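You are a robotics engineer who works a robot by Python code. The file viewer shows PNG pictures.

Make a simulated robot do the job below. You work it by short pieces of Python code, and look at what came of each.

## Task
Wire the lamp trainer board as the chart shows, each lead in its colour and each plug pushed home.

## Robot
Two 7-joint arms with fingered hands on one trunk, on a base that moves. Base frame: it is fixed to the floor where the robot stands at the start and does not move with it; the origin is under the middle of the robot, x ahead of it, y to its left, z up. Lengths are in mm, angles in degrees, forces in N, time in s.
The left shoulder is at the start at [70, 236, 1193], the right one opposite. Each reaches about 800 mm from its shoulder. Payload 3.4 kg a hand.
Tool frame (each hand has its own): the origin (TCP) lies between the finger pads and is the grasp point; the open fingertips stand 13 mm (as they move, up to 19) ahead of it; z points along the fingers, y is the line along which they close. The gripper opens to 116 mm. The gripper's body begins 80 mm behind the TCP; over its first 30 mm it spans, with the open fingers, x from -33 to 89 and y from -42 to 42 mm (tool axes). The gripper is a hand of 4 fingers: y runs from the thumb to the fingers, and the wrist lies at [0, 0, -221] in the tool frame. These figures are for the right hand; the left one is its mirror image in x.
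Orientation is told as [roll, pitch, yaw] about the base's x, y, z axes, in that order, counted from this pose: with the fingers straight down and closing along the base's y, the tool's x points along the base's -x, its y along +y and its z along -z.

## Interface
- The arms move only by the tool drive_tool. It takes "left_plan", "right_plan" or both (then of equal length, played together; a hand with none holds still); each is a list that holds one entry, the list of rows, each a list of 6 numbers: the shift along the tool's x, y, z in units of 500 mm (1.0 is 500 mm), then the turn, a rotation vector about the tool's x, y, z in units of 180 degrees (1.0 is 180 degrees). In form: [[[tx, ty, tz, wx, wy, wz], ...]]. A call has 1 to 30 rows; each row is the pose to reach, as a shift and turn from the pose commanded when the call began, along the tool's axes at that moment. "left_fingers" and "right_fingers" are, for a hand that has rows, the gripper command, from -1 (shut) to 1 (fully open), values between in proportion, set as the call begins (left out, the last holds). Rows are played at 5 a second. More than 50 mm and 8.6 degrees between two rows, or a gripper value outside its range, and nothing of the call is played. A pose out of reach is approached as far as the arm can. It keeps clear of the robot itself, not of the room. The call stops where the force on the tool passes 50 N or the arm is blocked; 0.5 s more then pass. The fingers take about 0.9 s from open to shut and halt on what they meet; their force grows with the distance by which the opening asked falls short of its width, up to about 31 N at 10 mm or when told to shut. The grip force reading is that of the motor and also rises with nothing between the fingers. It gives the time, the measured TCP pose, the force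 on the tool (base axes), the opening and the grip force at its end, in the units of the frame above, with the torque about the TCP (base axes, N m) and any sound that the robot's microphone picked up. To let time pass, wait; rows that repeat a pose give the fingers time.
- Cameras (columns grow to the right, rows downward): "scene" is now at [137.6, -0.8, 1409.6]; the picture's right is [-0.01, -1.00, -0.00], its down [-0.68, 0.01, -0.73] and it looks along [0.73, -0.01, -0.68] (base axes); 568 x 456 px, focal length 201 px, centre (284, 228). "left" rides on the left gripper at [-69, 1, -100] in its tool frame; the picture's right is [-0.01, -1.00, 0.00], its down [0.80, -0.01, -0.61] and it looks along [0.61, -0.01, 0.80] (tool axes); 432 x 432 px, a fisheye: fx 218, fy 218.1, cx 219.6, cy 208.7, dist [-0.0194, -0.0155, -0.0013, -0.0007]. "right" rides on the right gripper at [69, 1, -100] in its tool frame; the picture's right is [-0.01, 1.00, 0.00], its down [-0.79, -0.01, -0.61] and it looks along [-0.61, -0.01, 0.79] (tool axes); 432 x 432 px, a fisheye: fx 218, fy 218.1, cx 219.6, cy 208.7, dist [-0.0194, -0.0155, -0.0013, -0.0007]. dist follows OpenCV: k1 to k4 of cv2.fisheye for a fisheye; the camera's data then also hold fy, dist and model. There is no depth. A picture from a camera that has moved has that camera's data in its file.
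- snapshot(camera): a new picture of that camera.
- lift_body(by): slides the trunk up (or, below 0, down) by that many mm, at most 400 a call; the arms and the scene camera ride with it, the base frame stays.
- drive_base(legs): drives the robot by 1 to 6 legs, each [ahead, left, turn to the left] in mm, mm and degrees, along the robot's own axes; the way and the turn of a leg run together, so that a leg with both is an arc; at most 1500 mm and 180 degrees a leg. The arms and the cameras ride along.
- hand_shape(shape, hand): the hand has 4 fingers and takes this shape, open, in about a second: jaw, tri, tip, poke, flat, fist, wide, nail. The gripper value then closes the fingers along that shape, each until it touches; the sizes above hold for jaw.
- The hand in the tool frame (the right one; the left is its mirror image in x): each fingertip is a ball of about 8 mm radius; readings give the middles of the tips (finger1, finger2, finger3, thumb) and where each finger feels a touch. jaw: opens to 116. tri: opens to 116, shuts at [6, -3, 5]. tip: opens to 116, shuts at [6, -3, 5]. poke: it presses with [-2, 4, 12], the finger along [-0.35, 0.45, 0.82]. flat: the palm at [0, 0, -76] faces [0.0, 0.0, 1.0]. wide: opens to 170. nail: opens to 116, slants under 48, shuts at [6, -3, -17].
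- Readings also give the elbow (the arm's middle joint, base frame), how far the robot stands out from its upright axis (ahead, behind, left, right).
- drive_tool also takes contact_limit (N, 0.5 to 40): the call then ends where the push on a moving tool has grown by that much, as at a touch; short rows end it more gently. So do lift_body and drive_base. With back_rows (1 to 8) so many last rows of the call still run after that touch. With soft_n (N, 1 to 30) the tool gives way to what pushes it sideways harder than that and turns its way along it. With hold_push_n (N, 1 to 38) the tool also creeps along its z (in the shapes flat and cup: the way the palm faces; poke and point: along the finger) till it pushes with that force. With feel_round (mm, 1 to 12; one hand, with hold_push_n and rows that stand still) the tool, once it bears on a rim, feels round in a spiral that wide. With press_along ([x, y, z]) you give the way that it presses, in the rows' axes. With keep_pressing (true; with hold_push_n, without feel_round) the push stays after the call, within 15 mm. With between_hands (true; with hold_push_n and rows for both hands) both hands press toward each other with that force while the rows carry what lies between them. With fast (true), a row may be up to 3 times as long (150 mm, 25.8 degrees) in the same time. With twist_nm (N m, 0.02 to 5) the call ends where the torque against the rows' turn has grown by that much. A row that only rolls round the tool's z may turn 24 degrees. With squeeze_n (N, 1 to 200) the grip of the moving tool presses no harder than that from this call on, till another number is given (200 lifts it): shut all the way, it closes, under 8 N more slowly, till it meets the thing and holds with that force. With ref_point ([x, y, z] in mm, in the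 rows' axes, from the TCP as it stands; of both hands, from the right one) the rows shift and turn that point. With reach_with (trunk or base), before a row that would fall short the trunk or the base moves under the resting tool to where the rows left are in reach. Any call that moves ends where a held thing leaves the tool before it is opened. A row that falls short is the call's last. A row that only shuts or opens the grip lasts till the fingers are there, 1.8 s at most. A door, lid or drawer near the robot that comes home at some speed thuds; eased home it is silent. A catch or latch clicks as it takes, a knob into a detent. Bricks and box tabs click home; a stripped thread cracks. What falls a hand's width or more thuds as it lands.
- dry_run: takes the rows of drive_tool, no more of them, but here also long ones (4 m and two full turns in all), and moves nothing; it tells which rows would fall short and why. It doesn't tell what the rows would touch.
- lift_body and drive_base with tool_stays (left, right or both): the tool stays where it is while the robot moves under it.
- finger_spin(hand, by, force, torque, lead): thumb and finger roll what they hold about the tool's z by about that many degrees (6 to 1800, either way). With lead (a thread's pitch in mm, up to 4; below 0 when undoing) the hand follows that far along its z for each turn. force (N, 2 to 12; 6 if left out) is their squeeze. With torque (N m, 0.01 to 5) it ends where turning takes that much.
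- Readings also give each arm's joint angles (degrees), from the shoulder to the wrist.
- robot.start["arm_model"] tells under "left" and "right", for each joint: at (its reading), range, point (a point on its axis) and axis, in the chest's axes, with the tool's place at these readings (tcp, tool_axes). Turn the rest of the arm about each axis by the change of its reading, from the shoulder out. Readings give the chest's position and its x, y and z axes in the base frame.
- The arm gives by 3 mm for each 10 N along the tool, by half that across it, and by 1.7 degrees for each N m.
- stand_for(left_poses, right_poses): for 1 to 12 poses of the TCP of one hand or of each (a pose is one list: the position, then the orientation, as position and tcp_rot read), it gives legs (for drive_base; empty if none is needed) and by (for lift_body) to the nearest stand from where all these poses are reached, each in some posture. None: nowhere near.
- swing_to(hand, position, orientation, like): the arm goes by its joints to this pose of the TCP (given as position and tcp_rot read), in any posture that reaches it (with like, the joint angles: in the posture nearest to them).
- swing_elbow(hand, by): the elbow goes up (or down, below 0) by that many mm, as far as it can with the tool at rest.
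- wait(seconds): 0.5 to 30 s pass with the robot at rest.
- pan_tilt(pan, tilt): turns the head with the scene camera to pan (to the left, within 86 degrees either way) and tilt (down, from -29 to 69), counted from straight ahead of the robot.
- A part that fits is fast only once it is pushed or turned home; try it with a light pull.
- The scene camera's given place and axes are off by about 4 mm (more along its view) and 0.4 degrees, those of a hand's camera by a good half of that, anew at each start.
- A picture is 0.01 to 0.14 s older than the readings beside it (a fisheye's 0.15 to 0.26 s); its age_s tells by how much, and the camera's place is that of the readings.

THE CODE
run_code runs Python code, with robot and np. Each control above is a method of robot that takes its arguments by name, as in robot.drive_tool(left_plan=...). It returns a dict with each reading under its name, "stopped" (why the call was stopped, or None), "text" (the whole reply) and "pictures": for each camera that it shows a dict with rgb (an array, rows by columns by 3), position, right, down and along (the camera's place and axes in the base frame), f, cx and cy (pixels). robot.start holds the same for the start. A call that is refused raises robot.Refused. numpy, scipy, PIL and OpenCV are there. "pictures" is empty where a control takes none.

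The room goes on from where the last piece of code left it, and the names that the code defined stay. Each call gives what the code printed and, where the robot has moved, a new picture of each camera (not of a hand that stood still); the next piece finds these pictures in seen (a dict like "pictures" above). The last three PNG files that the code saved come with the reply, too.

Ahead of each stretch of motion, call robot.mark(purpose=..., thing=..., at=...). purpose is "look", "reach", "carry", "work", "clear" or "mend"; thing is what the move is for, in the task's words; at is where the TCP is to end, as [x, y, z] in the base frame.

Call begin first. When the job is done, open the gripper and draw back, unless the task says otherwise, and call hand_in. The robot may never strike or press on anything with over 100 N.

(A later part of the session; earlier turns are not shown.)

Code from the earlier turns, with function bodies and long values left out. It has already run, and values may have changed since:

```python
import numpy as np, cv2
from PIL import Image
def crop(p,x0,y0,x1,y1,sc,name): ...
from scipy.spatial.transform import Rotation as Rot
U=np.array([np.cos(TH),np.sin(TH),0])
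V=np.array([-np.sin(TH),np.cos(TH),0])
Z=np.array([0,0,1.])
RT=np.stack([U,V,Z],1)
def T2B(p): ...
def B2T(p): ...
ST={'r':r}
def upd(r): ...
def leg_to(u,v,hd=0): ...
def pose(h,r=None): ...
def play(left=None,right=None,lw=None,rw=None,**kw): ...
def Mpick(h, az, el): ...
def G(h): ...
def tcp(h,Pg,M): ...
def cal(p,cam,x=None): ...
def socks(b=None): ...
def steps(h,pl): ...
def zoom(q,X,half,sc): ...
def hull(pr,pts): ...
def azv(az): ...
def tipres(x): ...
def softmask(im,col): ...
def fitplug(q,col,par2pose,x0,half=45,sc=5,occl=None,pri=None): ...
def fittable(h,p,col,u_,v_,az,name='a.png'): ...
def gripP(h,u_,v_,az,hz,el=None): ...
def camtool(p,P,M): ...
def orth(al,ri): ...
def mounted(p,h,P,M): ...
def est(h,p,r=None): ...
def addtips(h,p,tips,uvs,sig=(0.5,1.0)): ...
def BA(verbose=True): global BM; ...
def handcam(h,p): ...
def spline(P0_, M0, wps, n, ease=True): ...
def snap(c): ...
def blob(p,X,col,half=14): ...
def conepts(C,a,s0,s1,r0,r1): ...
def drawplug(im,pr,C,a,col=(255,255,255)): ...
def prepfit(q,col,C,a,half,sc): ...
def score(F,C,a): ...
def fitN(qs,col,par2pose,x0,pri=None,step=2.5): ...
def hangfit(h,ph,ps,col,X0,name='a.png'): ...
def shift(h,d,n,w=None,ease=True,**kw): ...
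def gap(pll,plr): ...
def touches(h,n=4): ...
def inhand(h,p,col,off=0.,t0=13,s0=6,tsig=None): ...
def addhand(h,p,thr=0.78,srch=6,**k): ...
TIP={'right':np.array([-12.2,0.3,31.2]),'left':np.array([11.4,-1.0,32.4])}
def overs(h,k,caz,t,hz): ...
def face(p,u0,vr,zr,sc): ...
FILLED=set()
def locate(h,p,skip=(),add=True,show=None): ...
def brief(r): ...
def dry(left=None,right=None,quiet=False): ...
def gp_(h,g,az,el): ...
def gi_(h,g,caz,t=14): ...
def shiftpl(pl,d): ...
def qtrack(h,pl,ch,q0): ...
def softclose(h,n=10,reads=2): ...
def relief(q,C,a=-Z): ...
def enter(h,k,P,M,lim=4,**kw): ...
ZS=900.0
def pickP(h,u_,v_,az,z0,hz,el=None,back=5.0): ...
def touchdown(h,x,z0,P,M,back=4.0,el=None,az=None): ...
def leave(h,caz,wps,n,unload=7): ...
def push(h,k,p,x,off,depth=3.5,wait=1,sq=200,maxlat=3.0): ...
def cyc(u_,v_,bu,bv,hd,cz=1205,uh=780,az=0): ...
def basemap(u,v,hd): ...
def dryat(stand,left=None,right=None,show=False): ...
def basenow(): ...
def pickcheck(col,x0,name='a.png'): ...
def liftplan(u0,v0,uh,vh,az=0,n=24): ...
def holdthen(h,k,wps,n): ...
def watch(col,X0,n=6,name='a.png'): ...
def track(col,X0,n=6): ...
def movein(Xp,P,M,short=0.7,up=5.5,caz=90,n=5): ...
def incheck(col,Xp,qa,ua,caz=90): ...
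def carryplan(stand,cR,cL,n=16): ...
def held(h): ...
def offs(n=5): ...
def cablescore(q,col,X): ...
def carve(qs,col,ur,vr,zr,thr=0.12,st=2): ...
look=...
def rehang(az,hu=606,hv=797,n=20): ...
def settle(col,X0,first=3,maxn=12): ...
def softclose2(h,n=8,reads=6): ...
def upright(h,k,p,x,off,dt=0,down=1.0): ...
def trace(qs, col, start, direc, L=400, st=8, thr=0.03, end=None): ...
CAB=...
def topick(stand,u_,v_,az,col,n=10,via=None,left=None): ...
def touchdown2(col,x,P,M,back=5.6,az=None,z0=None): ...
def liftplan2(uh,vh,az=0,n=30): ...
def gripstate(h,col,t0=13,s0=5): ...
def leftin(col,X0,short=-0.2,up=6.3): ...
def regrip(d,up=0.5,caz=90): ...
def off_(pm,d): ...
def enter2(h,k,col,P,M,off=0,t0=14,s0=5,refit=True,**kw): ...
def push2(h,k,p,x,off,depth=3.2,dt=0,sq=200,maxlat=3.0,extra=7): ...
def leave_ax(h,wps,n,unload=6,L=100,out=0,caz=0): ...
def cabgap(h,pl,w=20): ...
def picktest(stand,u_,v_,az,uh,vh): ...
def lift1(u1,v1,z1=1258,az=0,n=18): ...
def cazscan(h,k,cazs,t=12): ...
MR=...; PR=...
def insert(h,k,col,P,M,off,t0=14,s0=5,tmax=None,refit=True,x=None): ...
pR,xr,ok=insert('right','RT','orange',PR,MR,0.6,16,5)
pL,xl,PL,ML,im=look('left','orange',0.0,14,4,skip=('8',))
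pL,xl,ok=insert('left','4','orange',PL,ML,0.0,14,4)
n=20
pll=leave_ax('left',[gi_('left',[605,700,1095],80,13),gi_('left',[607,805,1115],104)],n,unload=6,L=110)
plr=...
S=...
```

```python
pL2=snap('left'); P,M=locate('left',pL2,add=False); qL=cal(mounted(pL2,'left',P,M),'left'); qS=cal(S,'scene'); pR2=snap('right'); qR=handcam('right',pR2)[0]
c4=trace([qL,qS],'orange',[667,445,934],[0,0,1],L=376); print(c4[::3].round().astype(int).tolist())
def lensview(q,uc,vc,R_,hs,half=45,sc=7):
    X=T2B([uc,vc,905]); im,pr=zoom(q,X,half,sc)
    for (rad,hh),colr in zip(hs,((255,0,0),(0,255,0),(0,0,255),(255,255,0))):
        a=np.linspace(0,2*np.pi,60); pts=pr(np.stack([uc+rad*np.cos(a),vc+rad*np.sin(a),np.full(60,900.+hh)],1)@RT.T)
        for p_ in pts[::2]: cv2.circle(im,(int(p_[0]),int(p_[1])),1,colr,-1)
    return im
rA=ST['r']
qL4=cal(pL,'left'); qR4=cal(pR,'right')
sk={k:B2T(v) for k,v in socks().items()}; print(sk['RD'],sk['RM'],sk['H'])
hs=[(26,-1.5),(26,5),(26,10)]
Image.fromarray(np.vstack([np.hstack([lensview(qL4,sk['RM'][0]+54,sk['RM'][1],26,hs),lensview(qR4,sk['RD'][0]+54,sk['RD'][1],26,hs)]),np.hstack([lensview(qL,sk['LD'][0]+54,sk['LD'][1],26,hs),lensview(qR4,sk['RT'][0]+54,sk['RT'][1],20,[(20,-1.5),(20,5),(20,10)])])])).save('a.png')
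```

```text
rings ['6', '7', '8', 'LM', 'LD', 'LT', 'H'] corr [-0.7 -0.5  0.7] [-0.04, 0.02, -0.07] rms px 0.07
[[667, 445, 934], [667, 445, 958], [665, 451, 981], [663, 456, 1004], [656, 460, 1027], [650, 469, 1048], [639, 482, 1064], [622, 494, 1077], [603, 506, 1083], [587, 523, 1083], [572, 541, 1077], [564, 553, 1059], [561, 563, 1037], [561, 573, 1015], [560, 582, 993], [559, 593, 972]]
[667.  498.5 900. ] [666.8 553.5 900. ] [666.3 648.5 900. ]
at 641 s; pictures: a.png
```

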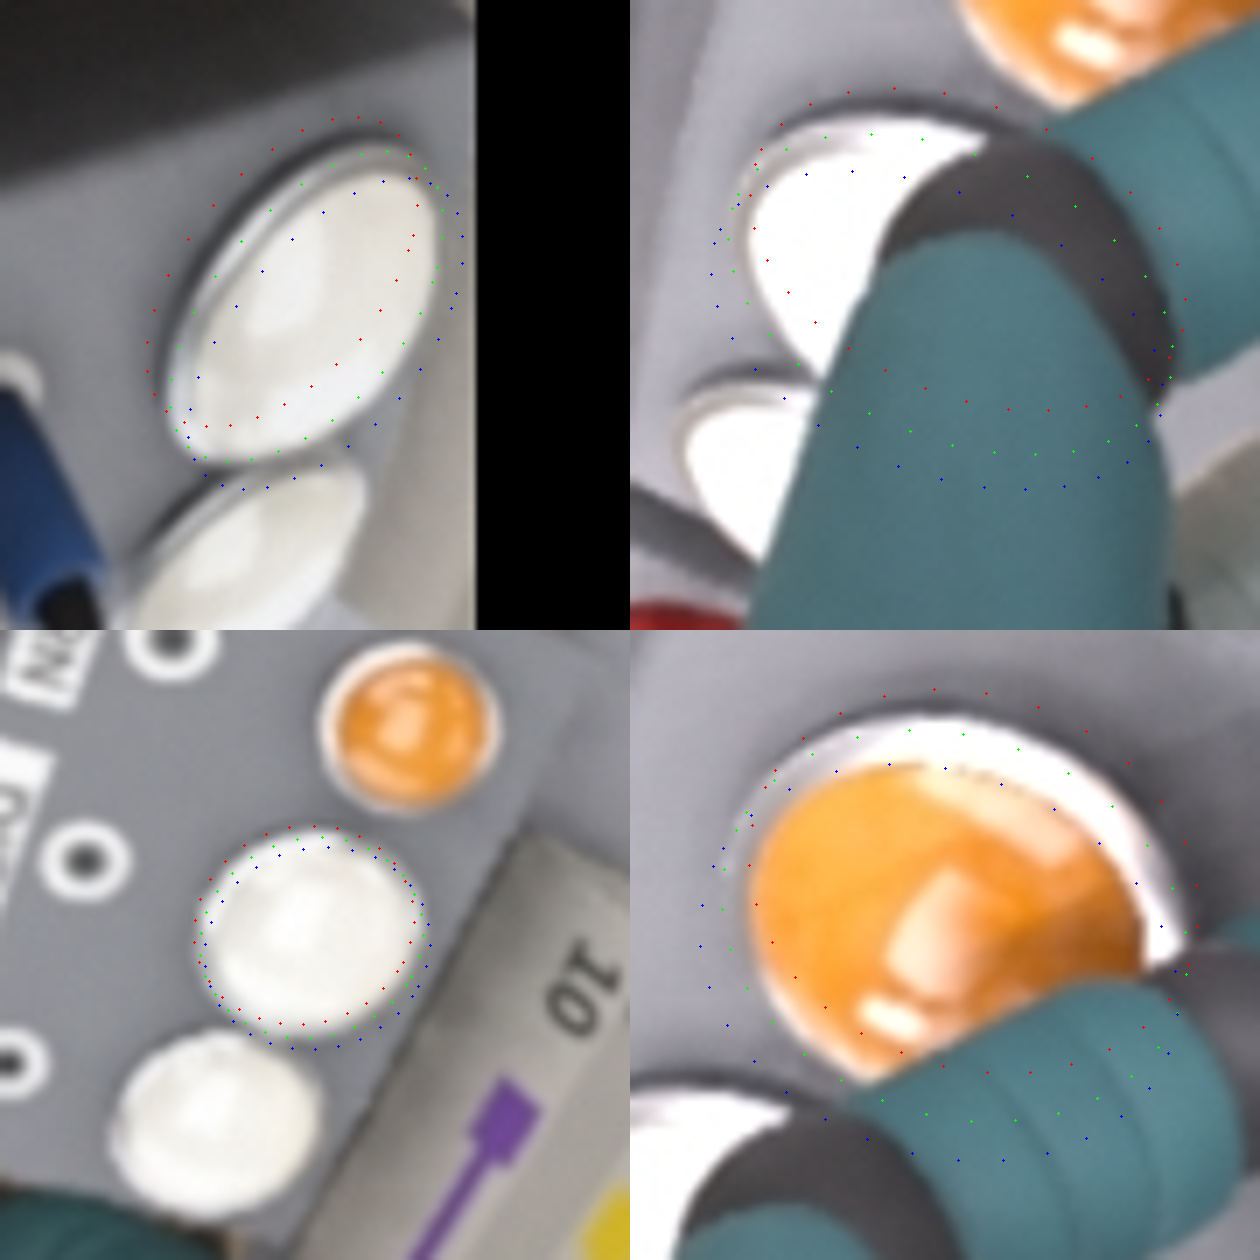

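```python
CAB['orange4']=np.vstack([c4,[[560,598,934]]])
def cazscan(h,k,cazs,t=10):
    print('==',h,k)
    for caz in cazs:
        g=cabgap(h,[overs(h,k,caz,t,hz) for hz in(160,140,120,100,80,60,40,20,0,-10)],14); print(caz,{k_:(min(v),v[-1]) for k_,v in g.items() if min(v)<20})
cazscan('left','8',(30,60,90,120,150,165,180,200))
cazscan('right','RD',(30,42,55))
cazscan('left','10',(90,120,150,165,180,200))
cazscan('right','H',(-60,-45,45,60,90))
cazscan('right','3',(-20,0,20,40))
cazscan('left','6',(0,45,90,135,170))
cazscan('left','7',(0,45,90,135,170,200))
```

```text
== left 8
30 {'green2': (-15, -15), 'blue1': (-4, -4)}
60 {'green2': (-27, -27), 'blue1': (-4, -4)}
90 {'green2': (-27, -27), 'blue1': (0, 3)}
120 {'green2': (-18, -14), 'blue1': (3, 4)}
150 {'green2': (-9, 0), 'blue1': (9, 9)}
165 {'green2': (-8, 10), 'blue1': (11, 13)}
180 {'green2': (-3, 15), 'blue1': (7, 7)}
200 {'green2': (3, 23), 'blue1': (-2, -2)}
== right RD
30 {'blue1': (3, 3), 'orange4': (15, 18)}
42 {'blue1': (-3, -3), 'orange4': (18, 26)}
55 {'blue1': (-11, -11), 'orange4': (15, 30)}
== left 10
90 {'green2': (13, 14), 'blue1': (-5, -4), 'green5': (-9, 0), 'orange4': (6, 7)}
120 {'blue1': (-7, -7), 'green5': (-6, 5), 'orange4': (16, 23)}
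150 {'blue1': (-6, -3), 'green5': (-5, 0)}
165 {'blue1': (3, 3), 'green5': (-9, -3)}
180 {'blue1': (12, 12), 'green5': (-11, -7)}
200 {'blue1': (18, 25), 'green5': (-15, -11)}
== right H
-60 {}
-45 {}
45 {}
60 {}
90 {}
== right 3
-20 {'green2': (12, 12), 'blue1': (13, 13), 'orange4': (6, 6)}
0 {'green2': (-1, -1), 'blue1': (9, 9), 'orange4': (5, 5)}
20 {'green2': (-8, -6), 'blue1': (6, 6), 'orange4': (14, 14)}
40 {'green2': (-8, -1), 'blue1': (4, 4)}
== left 6
0 {'green2': (7, 8), 'blue1': (9, 9)}
45 {'green2': (19, 26), 'blue1': (6, 6)}
90 {'green2': (1, 1)}
135 {'green2': (-12, -12)}
170 {'green2': (-27, -27)}
== left 7
0 {'green2': (-16, -16), 'blue1': (0, 0)}
45 {'green2': (-12, -12), 'blue1': (5, 5)}
90 {'green2': (-12, 2), 'blue1': (18, 18)}
135 {'green2': (-25, -25)}
170 {'green2': (-34, -25)}
200 {'green2': (-19, -11)}
at 641 s; pictures: none, as the robot has not moved
```

```python
stand=(265,165,-15); u_,v_=937,-111
if picktest(stand,u_,v_,-3,765,-105):
    x,P,M=topick(stand,u_,v_,-3,'yellow',12)
```

```text
t 644.8 stopped None heard None
left G [ 692.4   66.8 1117.2] F [-0.2, -0.2, -0.3] w 22.1 g 0.0 q [87, 31, -65, 106, -86, 100, 89] touch None
right G [ 699.9 -372.3 1112.8] F [-0.2, 0.1, 1.1] w 19.7 g 0.1 q [65, 94, -62, 119, 55, -39, 134] touch None
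[261.9 160.2 -15.4]
(np.float64(43.453927327579684), np.float64(1.9473419762261552)) [253, 247, 237, 223, 206, 185, 161, 136, 111, 87, 61, 31] [336, 299, 263, 229, 198, 170, 149, 138, 137, 143, 154, 172]
t 647.7 stopped None heard None
left G [ 691.9   66.2 1116.5] F [0.1, -0.2, -0.6] w 22.1 g 0.0 q [87, 30, -65, 106, -87, 100, 90] touch None
right G [ 931.7 -109.7  888.3] F [-1.2, 0.6, -0.1] w 25.8 g 0.0 q [31, 10, -37, 67, -29, -20, 146] touch None
[ 935.9 -109.9   -1.8] [ 931.9 -109.3  887.9]
at 648 s; pictures: scene, right, left, a.png
```

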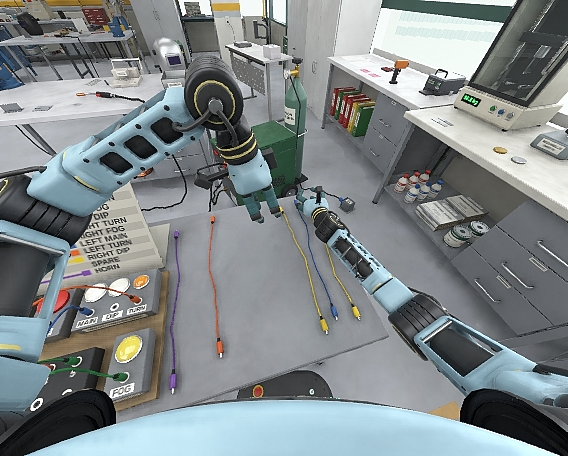

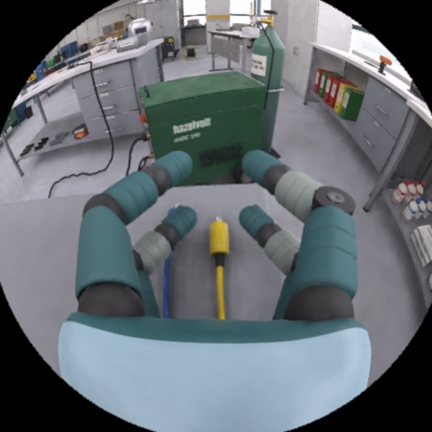

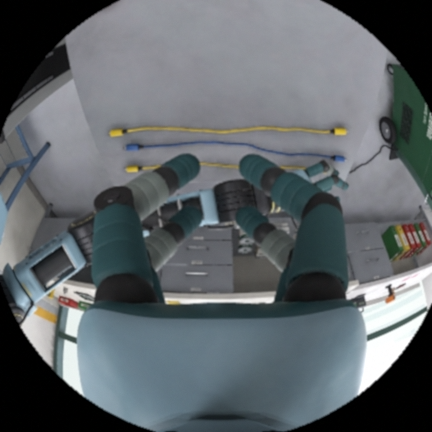

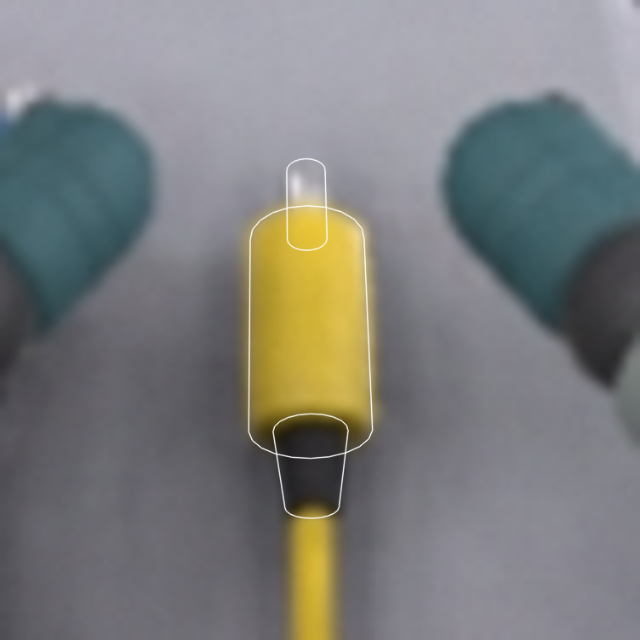

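```python
def pickclose(col,x,P,M,az,back=4.8):
    xx=touchdown2(col,x,P,M,back=back,az=az)
    if 3.5<xx[1]<7.6 and abs(xx[0])<3:
        off=softclose2('right',10,5)
        p=snap('right'); xr,tipr,a,im=inhand('right',p,col,off or 0,13,5,3); print(xr,tipr); Image.fromarray(im).save('b.png'); return off
offR=pickclose('yellow',x,P,M,-2)
```

```text
t 649.6 stopped None heard None
left G [ 692.1   66.2 1116.3] F [-0.5, 0.1, -0.5] w 22.1 g 0.1 q [87, 30, -65, 106, -87, 100, 90] touch None
right G [ 930.4 -112.8  864.2] F [-0.9, 0.3, 0.4] w 25.8 g 0.0 q [30, 8, -33, 62, -34, -14, 147] touch None
at 6 mm: plug [ 938.9 -111.2   -1.2] corr [2.9 2.1 0. ] height 6.7
t 651.5 stopped stopped in row 7 (right hand): the force on the tool changed by as much as was asked; the commanded pose now lies on the row's line, as far along as the tool got heard None
left G [ 692.    66.  1116.2] F [-0.5, 0.4, 0.5] w 22.1 g 0.0 q [87, 30, -65, 106, -87, 100, 90] touch None
right G [ 933.2 -111.2  856.6] F [-1.2, -1.2, 1.1] w 26.1 g 0.0 q [30, 5, -31, 59, -37, -12, 147] touch [None, [-24.5, 21.1, 4.9], [-25.1, -20.2, 6.7], None]
in hand [-0.7  5.3 13.  -0.4]
grip 9.8 per read [0.4, -0.8, 0.2, 0.1, 0.7, 0.0] off 0.11 tips x 18.77
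[ 1.1  4.  13.3 -0.1] [-12.8   1.   29.8]
at 656 s; pictures: scene, right, a.png, b.png
```

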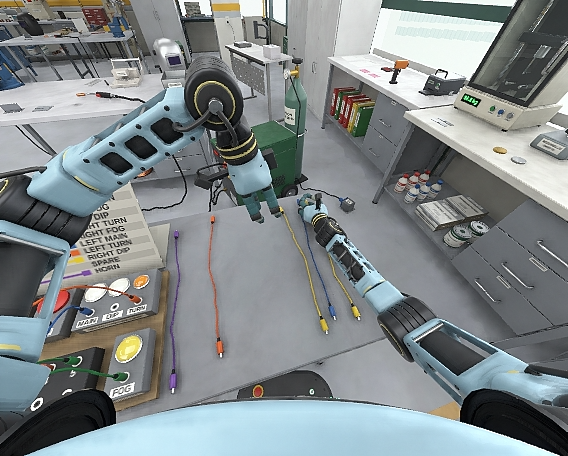

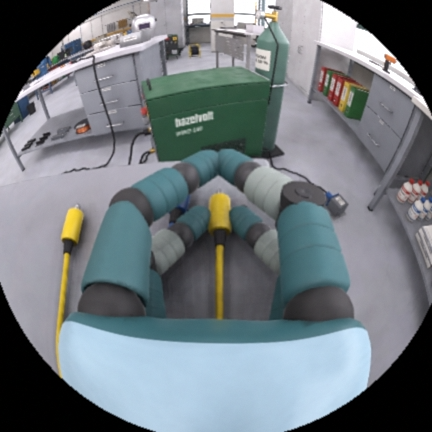

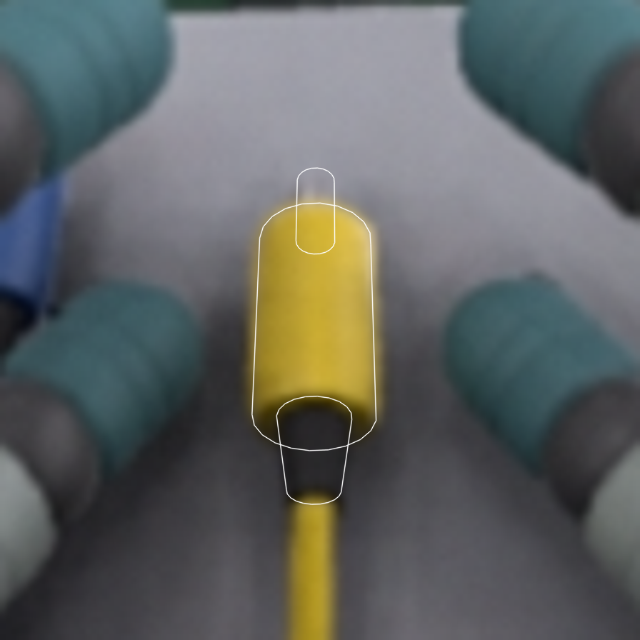

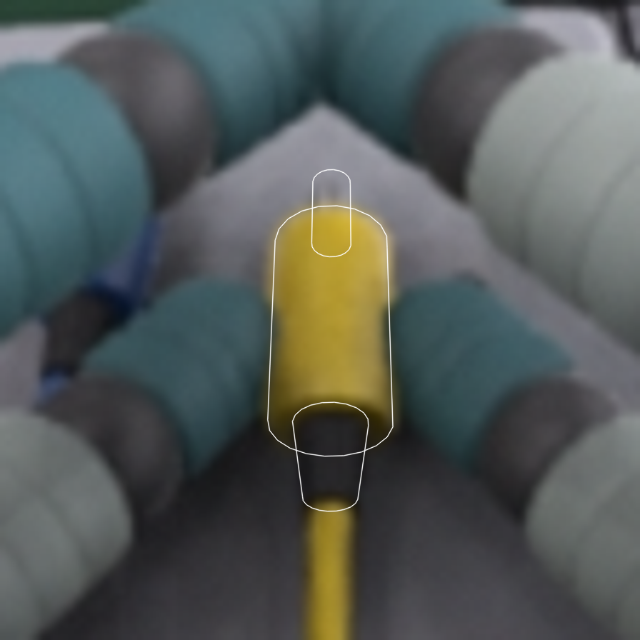

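```python
def lift3(uh,vh,z1=1308,n=20):
    from scipy.interpolate import PchipInterpolator as PI
    P,M=pose('right'); g0=B2T(P+M@G('right'))
    tt=np.array([0,2,7,12,16,20])/20
    zz=[g0[2],g0[2]+22,1020,1165,1255,z1]
    uu=[g0[0]+(uh-g0[0])*a for a in(0,0,0.12,0.45,0.82,1)]
    vv=[g0[1]+(vh-g0[1])*a for a in(0,0,0.45,0.9,1,1)]
    f=PI(tt,np.c_[uu,vv,zz]); M1=Mpick('right',0,0); rv=Rot.from_matrix(M.T@M1).as_rotvec(); out=[]
    for t in np.arange(1,n+1)/n:
        a=np.clip((t-0.1)/0.75,0,1); m=M@Rot.from_rotvec(rv*a).as_matrix(); out.append((tcp('right',T2B(f(t)),m),m))
    return out
def liftgo(col,uh,vh,side=46,z1=1308,k=7):
    plr=lift3(uh,vh,z1)
    pll=holdthen('left',k,[gi_('left',[uh-62,vh+side+75,z1-300],94),gi_('left',[uh-59,vh+side-4,z1-400],90)],20)
    print(steps('right',plr),steps('left',pll),gap(pll,plr)[0])
    robot.mark(purpose="carry",thing=col+" lead",at=list(plr[-1][0]))
    if not(dry(pll,plr) and min(gap(pll,plr)[0])>50): return None
    r=play(left=pll,right=plr,lw=30); X0=T2B([uh-59,vh-4,z1-408]); watch(col,X0,6,'t.png')
    for i in range(2):
        upd(robot.wait(seconds=20)); gripstate('right',col)
    return X0
X0=liftgo('yellow',772,-105)
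```

```text
(np.float64(32.9734660401752), np.float64(0.8881082426676422)) (np.float64(21.04247302873721), np.float64(0.9103056058540693)) [191, 182, 170, 155, 139, 126, 118, 107, 105, 104, 107, 110, 107, 100, 92, 93, 101, 113, 127, 141]
t 661.8 stopped None heard None
left G [712.3 -62.2 908.9] F [0.9, 0.1, 0.0] w 30.3 g 0.1 q [72, 8, -82, 77, -108, 77, 83] touch None
right G [ 766.5 -105.7 1306. ] F [-0.1, -0.4, -1.4] w 0.2 g 9.5 q [55, 36, -29, 131, 20, -73, 131] touch [None, [-19.0, 8.0, 4.9], [-19.4, -6.2, 4.9], None]
None None None None None None right 685.8 [ 0.9  4.4 17.4 -0.7] [None, [-18.7, 7.8, 4.8], [-19.3, -5.9, 5.3], None]
right 705.8 [ 0.9  4.4 17.7 -0.5] [None, [-20.4, 8.7, 5.1], [-18.7, -6.3, 4.8], None]
at 706 s; pictures: scene, right, left, t.png
```

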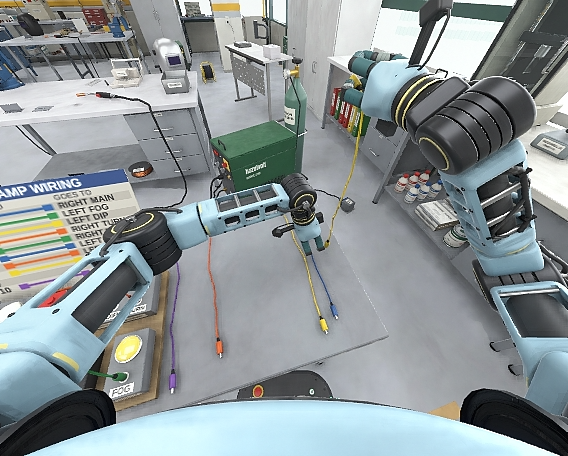

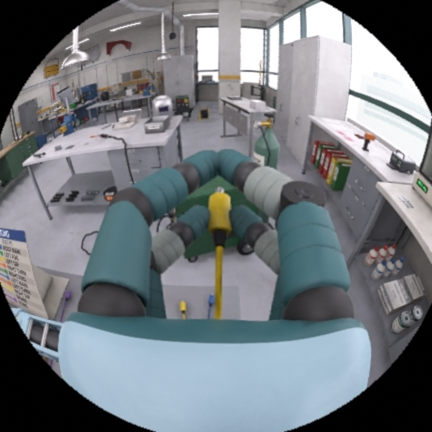

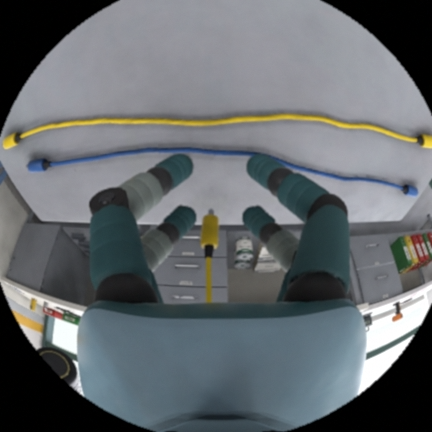

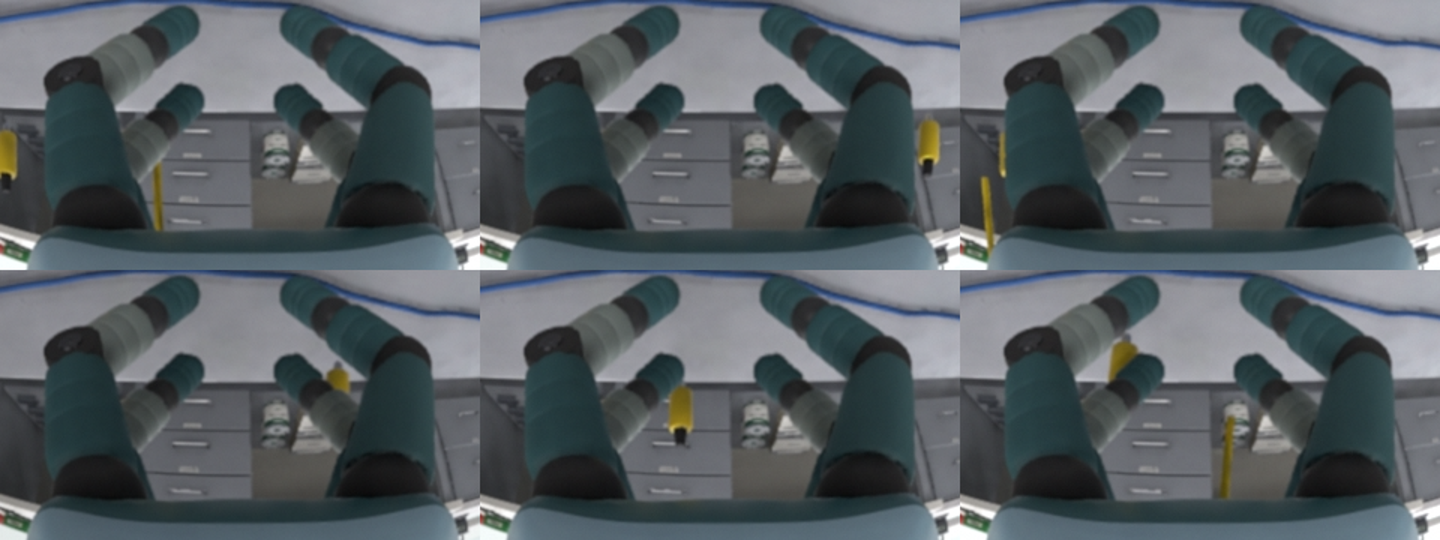

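```python
def leftgrab(col,X0,up=6.3):
    Xb,X,P,M,qa,ua=leftin(col,X0)
    if np.linalg.norm(Xb-X)>3.5: print('estimates differ'); return None
    XP=Xb*[1,1,0]+Z*(0.6*Xb[2]+0.4*X[2])
    r=movein(XP,P,M,short=0.3,up=up,n=4); upd(robot.wait(seconds=0.5))
    ph=snap('left'); q,P,M=handcam('left',ph); g=P+M@G('left'); ub=relief(q,g-Z*5.5); print('sleeve px',ub,'plug-grip',B2T(XP-g))
    if not(227<ub[1]<236 and abs(ub[0]-219.5)<9): print('look first'); return None
    off=softclose2('left',8,7)
    p=snap('left'); xl,tipl,a,im=inhand('left',p,col,off or 0,14,5,3); print(xl,tipl); TIP['left']=tipl; Image.fromarray(im).save('a.png'); return off
offL=leftgrab('yellow',X0)
```

```text
[210.2, 231.2] [210.1, 231.5] [210.2, 231.3] 
blob [705.3 -97.  897.2] [0.3, 0.3] fit [705.3 -97.3 898.9] grip now [712.8 -63.2 909.4]
t 708.6 stopped None heard None
left G [705.7 -97.  903.6] F [0.2, 1.2, -0.2] w 30.3 g 0.0 q [72, 0, -83, 69, -108, 76, 83] touch None
right G [ 766.6 -105.9 1306.1] F [0.3, 0.0, -1.3] w 0.2 g 10.1 q [55, 36, -29, 131, 20, -73, 131] touch [None, [-18.8, 8.3, 4.7], [-19.3, -6.0, 4.7], None]
sleeve px [218.8 232.4] plug-grip [ 0.2  0.7 -6.6]
grip 8.2 per read [-0.6, -0.6, -0.5, -0.8, 0.2, -0.6, 0.5, -0.4] off -0.37 tips x 18.7
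[-0.2  6.2 17.2 -2. ] [10.9 -1.2 31.5]
at 714 s; pictures: scene, left, b.png, a.png
```

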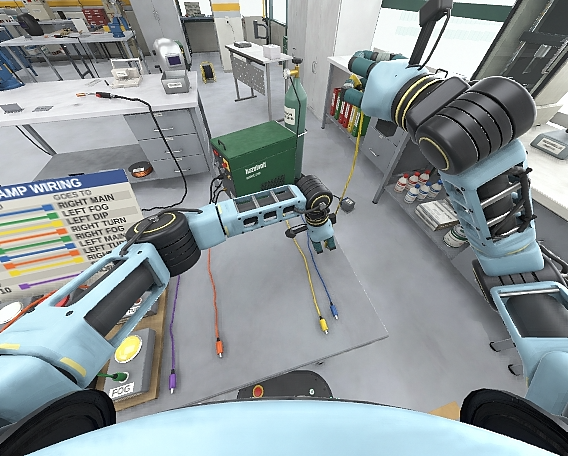

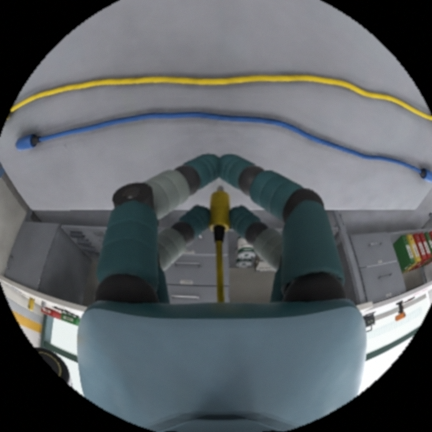

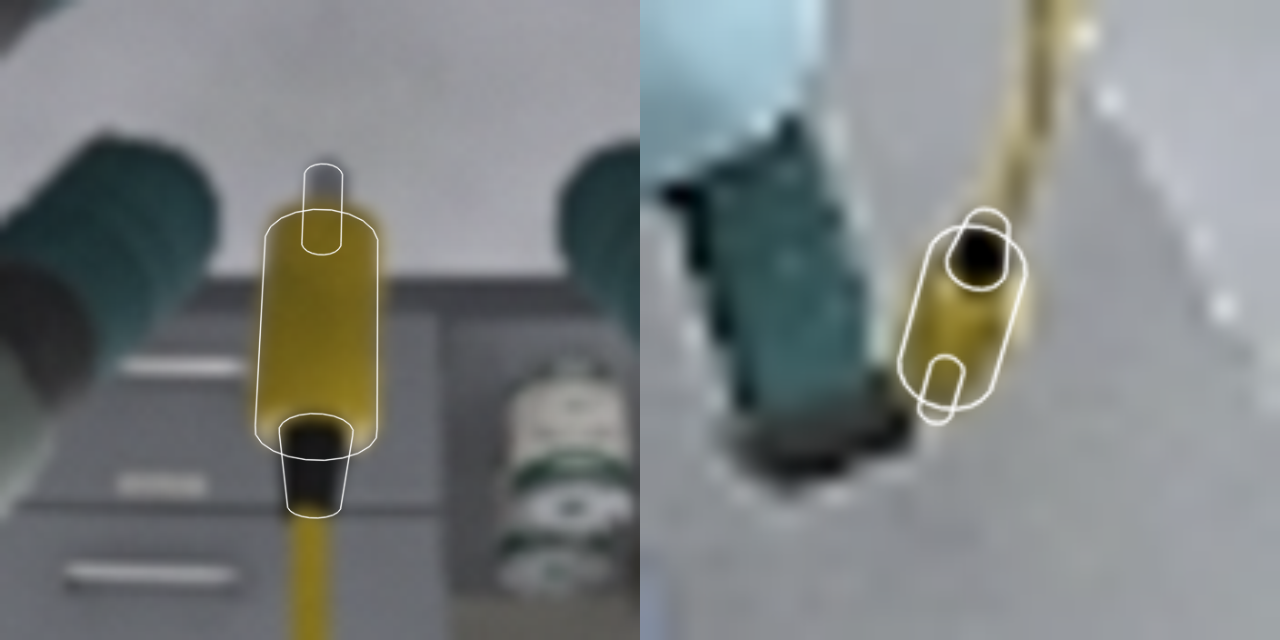

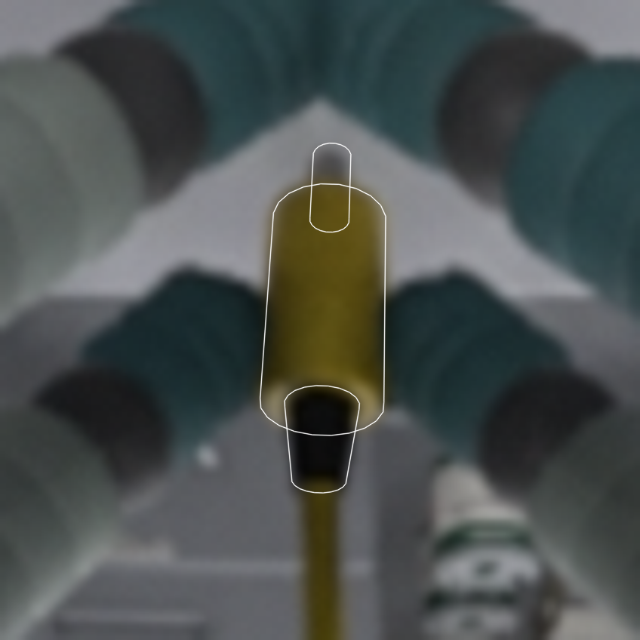

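```python
TIP['right']=np.array([-10.8,0.6,29.3])
stand=(160,570,0); f,finv=basemap(*stand)
cR=gi_('right',[690,470,1095],40,12); cL=gi_('left',[505,625,1140],155,22)
pll,plr=carryplan(stand,cR,cL,18)
print([B2T(f(*c_)[0]+f(*c_)[1]@G(h)) for h,c_ in(('right',cR),('left',cL))],steps('right',plr),steps('left',pll),gap(pll,plr))
seqR=[f(*a) for a in(cR,overs('right','RD',42,10,60),overs('right','RD',42,8,20),overs('right','RD',42,5,-10))]
seqL=[f(*a) for a in(cL,overs('left','8',163,14,100),overs('left','8',163,13,20),overs('left','8',163,13,-10))]
print(dry(pll+seqL,plr+seqR))
```

```text
[array([ 746.3,  -77. , 1095. ]), array([ 609.1,  121.6, 1140. ])] (np.float64(23.286327404711535), np.float64(6.6545962631841515)) (np.float64(22.35487436303167), np.float64(3.201122905825054)) ([122, 113, 106, 104, 107, 115, 128, 141, 153, 164, 176, 182, 186, 187, 187, 187, 187, 188], [391, 373, 353, 334, 314, 296, 279, 264, 252, 243, 237, 234, 233, 234, 236, 239, 242, 246])
True
at 714 s; pictures: scene
```

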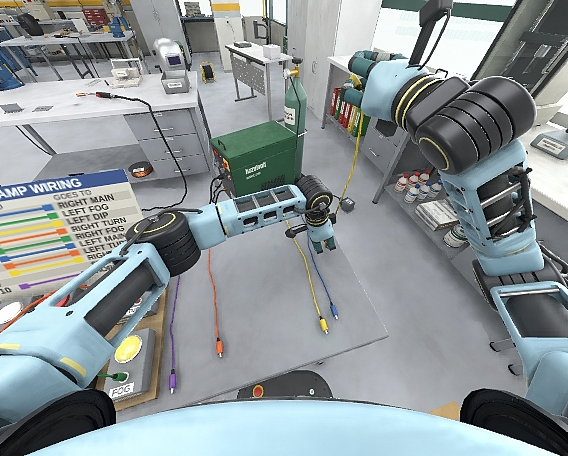

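```python
def carrygo(col,stand,pll,plr,thing,at):
    robot.mark(purpose="carry",thing=thing,at=list(at))
    r=play(left=pll,right=plr)
    if not(held('left') and held('right')): print('LOST'); return None
    r=upd(robot.drive_base(legs=[leg_to(*stand)])); brief(r); print(basenow())
    o=offs(4)
    L_=look('left',col,o['left'],13,5); R_=look('right',col,o['right'],16,5); Image.fromarray(np.vstack([L_[4],R_[4]])).save('b.png')
    return o,L_,R_
o,L_,R_=carrygo('yellow',stand,pll,plr,"yellow lead to fuse 8 and RIGHT DIP",overs('right','RD',42,8,20)[0])
S=snap('scene'); crop(S,140,110,400,340,5,'t.png')
```

```text
t 719.4 stopped None heard None
left G [ 608.9  122.6 1138.6] F [0.1, 0.2, 0.2] w 2.4 g 7.6 q [98, 38, -65, 138, -85, 99, 165] touch [None, [18.5, 7.2, 3.7], [19.2, -7.8, 5.3], None]
right G [ 746.9  -75.5 1096.8] F [0.1, 0.4, 0.5] w 0.2 g 9.9 q [96, 8, -78, 51, 87, -116, 94] touch [None, [-18.3, 7.7, 5.1], [-19.2, -6.0, 5.1], None]
t 722.6 stopped None heard None
left G [ 502.6  623.5 1138.8] F [-0.2, -0.8, 0.3] w 2.4 g 7.9 q [98, 38, -65, 138, -85, 99, 165] touch [None, [19.3, 7.8, 4.6], [19.0, -6.6, 5.0], None]
right G [ 691.8  470.5 1094.3] F [0.4, 0.5, 0.2] w 0.2 g 9.6 q [96, 8, -78, 51, 87, -116, 94] touch [None, [-19.5, 7.5, 5.1], [-18.5, -5.9, 4.9], None]
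[161.1 572.7   0.8]
left mean [18.95, 7.11, 4.58] off 0.1
right mean [19.05, 6.7, 4.92] off -0.1
left x [-0.3  5.4 18.9 -1.1] tip [ 9.8 -0.8 30.4]
rings ['6', '7', '3', '8', '9', '10', 'LM', 'LD', 'LT', 'H'] corr [-1.2  0.2 -0.6] [0.03, 0.02, -0.03] rms px 0.06
right x [ 1.   3.9 17.2 -0.5] tip [-11.3   0.8  29.3]
rings ['7', '3', '8', '9', 'RD', 'H'] corr [-0.3 -1.1  0.8] [-0.03, 0.02, 0.01] rms px 0.1
at 725 s; pictures: scene, right, left, b.png, t.png
```

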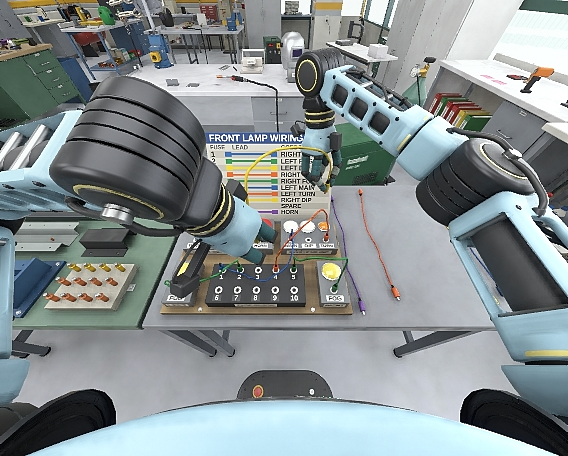

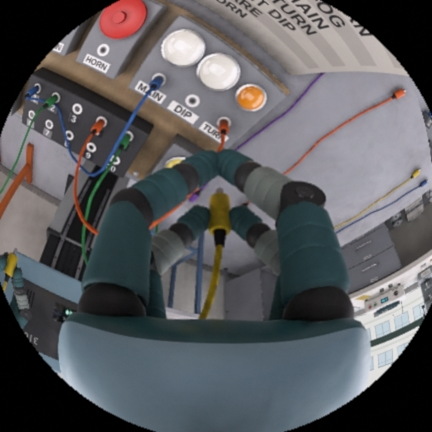

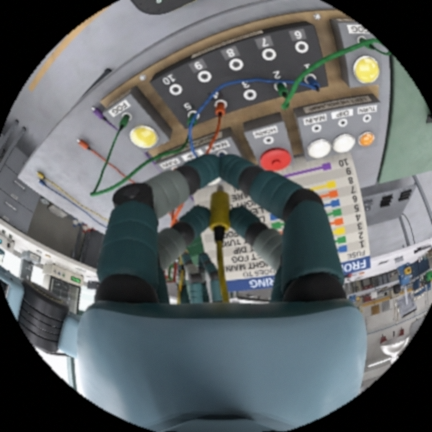

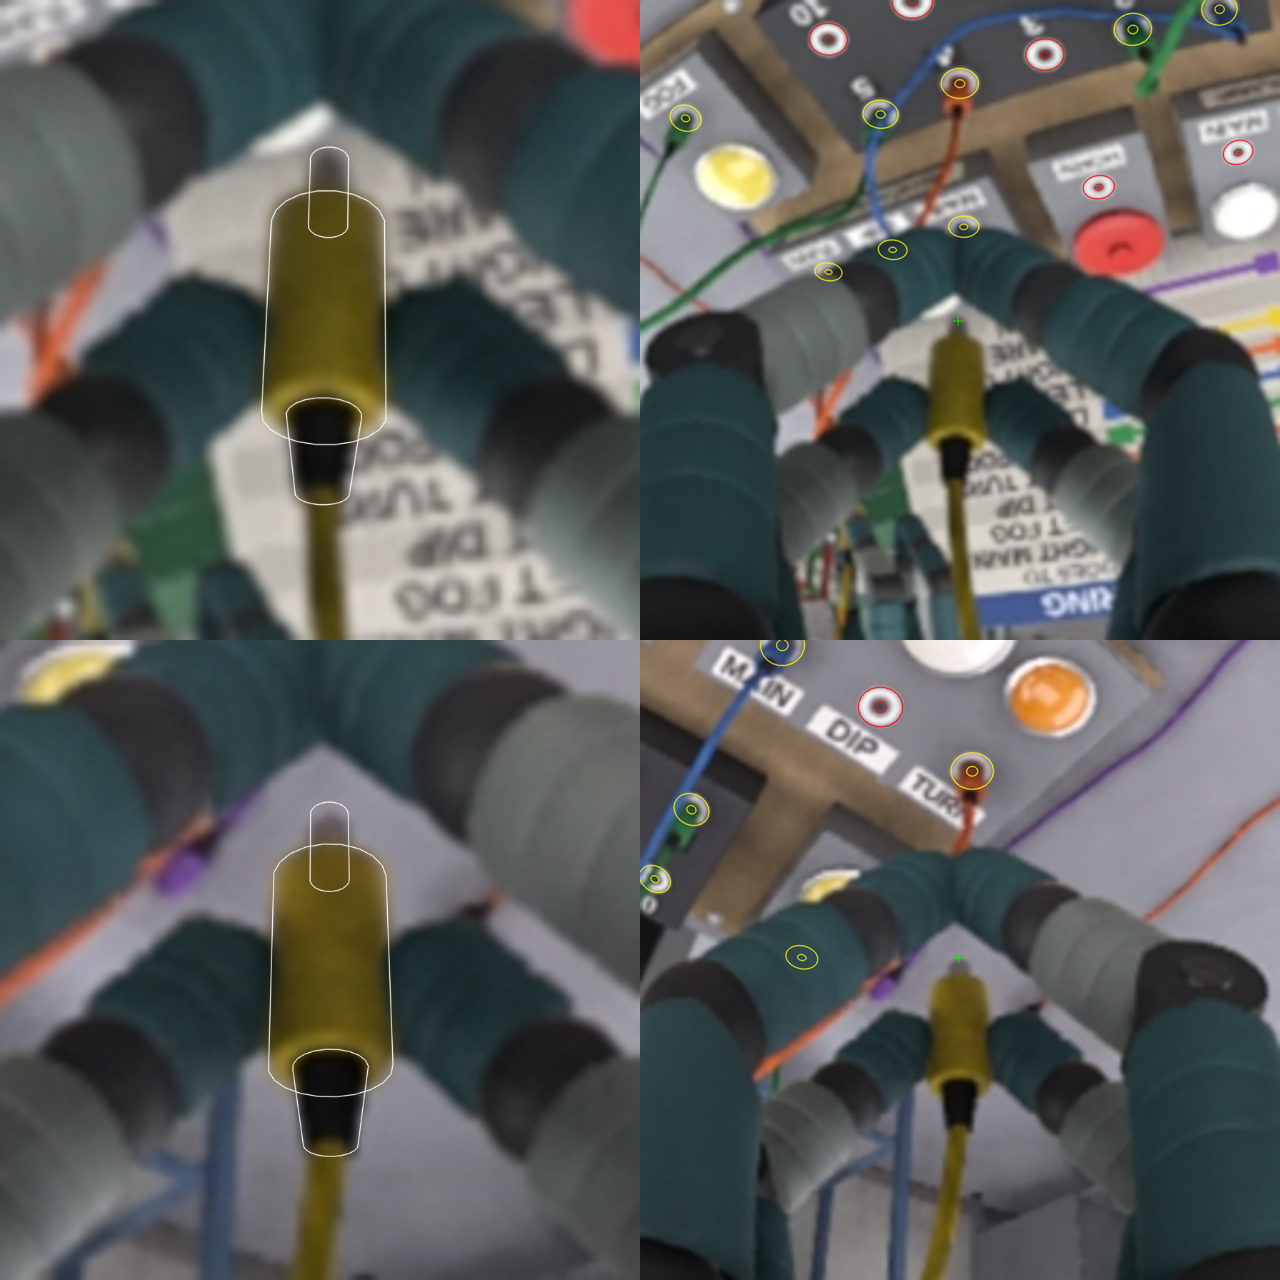

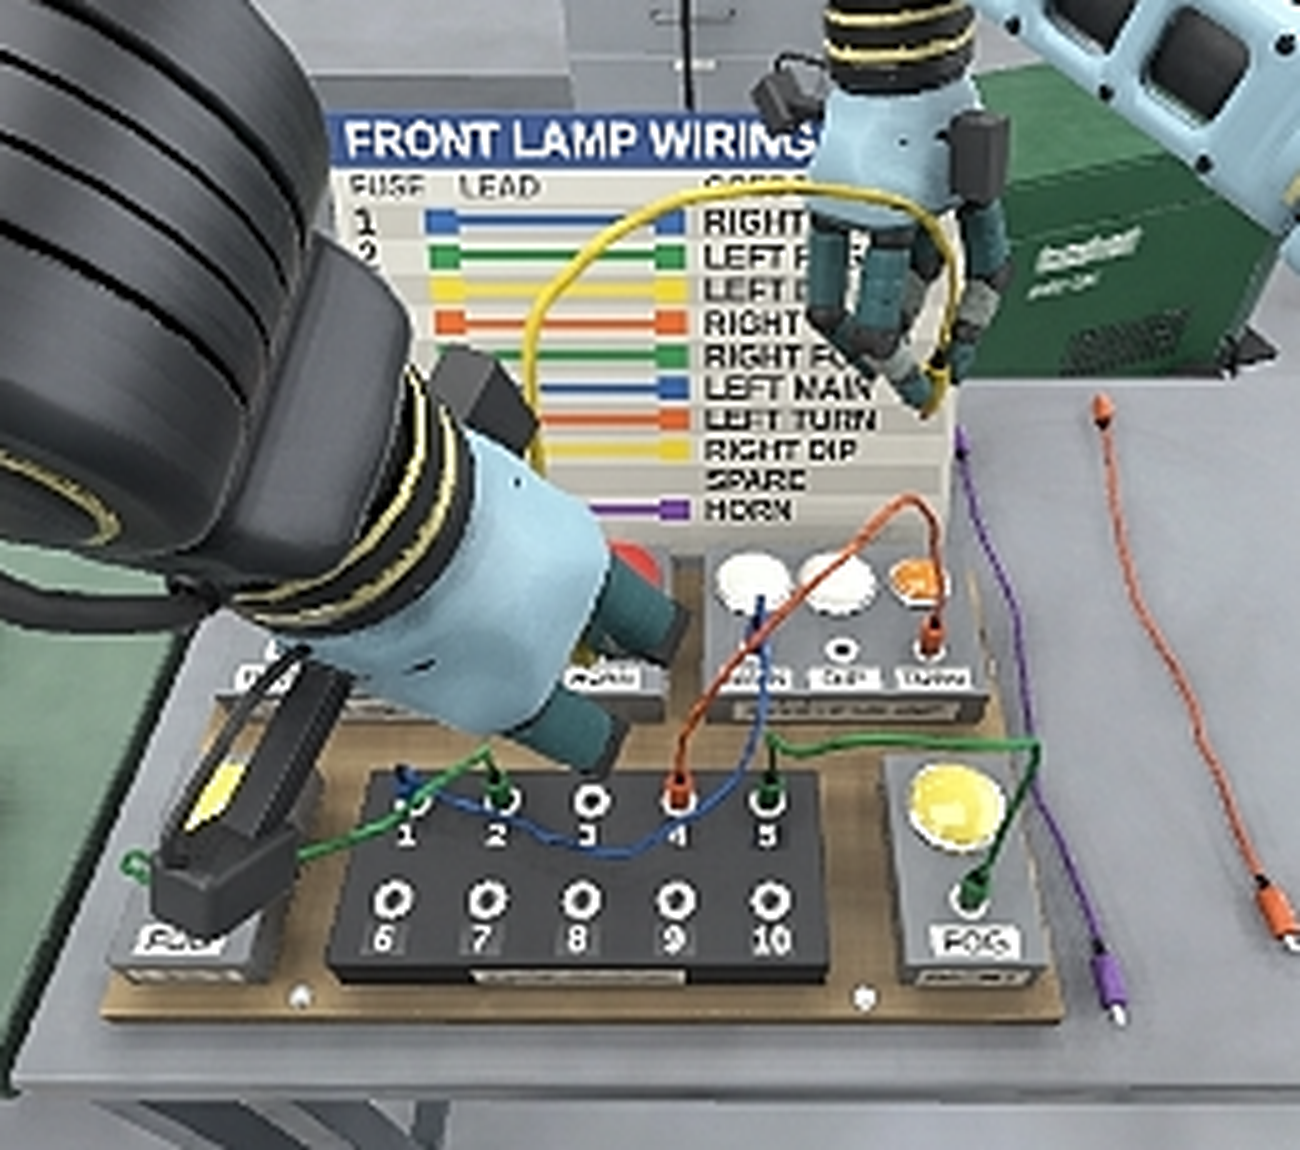

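```python
n=14
pll=spline(*pose('left'),[off_(overs('left','8',160,18,140),-U*8-V*24),off_(overs('left','8',163,15,60),-U*6-V*10),overs('left','8',163,15,18)],n)
plr=spline(*pose('right'),[off_(overs('right','RD',41,11,110),U*14-V*4),overs('right','RD',42,10,18)],n)
print(steps('right',plr),steps('left',pll),gap(pll,plr),cabgap('left',pll,14),cabgap('right',plr,14))
if dry(pll,plr):
    r=play(left=pll,right=plr)
    pL,xl,PL,ML,im=look('left','yellow',0.0,17,5); print(B2T(PL+ML@TIP['left']-socks()['8']))
    pR,xr,PR,MR,im2=look('right','yellow',0.0,16,4); print(B2T(PR+MR@TIP['right']-socks()['RD'])); Image.fromarray(np.vstack([im,im2])).save('b.png')
    S=snap('scene'); crop(S,180,150,380,330,6,'t.png')
```

```text
(np.float64(12.363863328420303), np.float64(0.19918617735895092)) (np.float64(15.773193710120777), np.float64(1.282313672708042)) ([187, 184, 181, 179, 176, 174, 172, 171, 171, 170, 168, 167, 165, 164], [243, 239, 235, 232, 228, 226, 224, 223, 222, 221, 220, 219, 219, 219]) {'green2': [78, 70, 61, 54, 48, 40, 31, 20, 13, 11, 2, 0, 3, -1], 'blue1': [145, 134, 122, 110, 97, 84, 72, 61, 50, 40, 31, 23, 17, 14], 'green5': [84, 77, 70, 64, 60, 56, 53, 51, 53, 57, 60, 63, 66, 71], 'orange4': [101, 96, 90, 85, 81, 77, 74, 71, 68, 65, 62, 60, 58, 58]} {'green2': [247, 239, 230, 221, 212, 205, 198, 192, 186, 182, 178, 175, 172, 170], 'blue1': [117, 108, 98, 87, 76, 66, 56, 46, 37, 30, 24, 19, 13, 8], 'green5': [164, 156, 147, 139, 132, 125, 119, 113, 107, 101, 95, 90, 86, 82], 'orange4': [36, 31, 27, 27, 29, 29, 27, 26, 25, 26, 24, 25, 25, 24]}
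t 728.8 stopped None heard None
left G [504.1 646.2 944.4] F [-0.4, -0.3, -0.8] w 2.4 g 8.4 q [70, 43, -86, 141, -121, 92, 168] touch [None, [19.3, 6.7, 4.1], [18.7, -7.5, 5.0], None]
right G [663.6 496.9 944.3] F [-0.1, 0.1, -0.2] w 0.2 g 9.5 q [84, 12, -90, 66, 88, -96, 103] touch [None, [-18.7, 8.1, 5.4], [-19.0, -5.9, 5.5], None]
left x [-0.2  5.2 21.2 -0.3] tip [ 9.  -0.3 29.8]
rings ['6', '7', 'LD'] corr [-0.8  0.2 -0.2] [0.01, -0.0, -0.0] rms px 0.04
[-2.5 -0.9 17.8]
right x [ 1.   3.7 16.1 -1.1] tip [-11.7   0.5  29.2]
rings ['7', '3', '8', 'H'] corr [-0.6 -0.5 -0.1] [-0.02, -0.02, 0.04] rms px 0.06
[-1.5 -0.8 18.1]
at 729 s; pictures: scene, right, left, b.png, t.png
```

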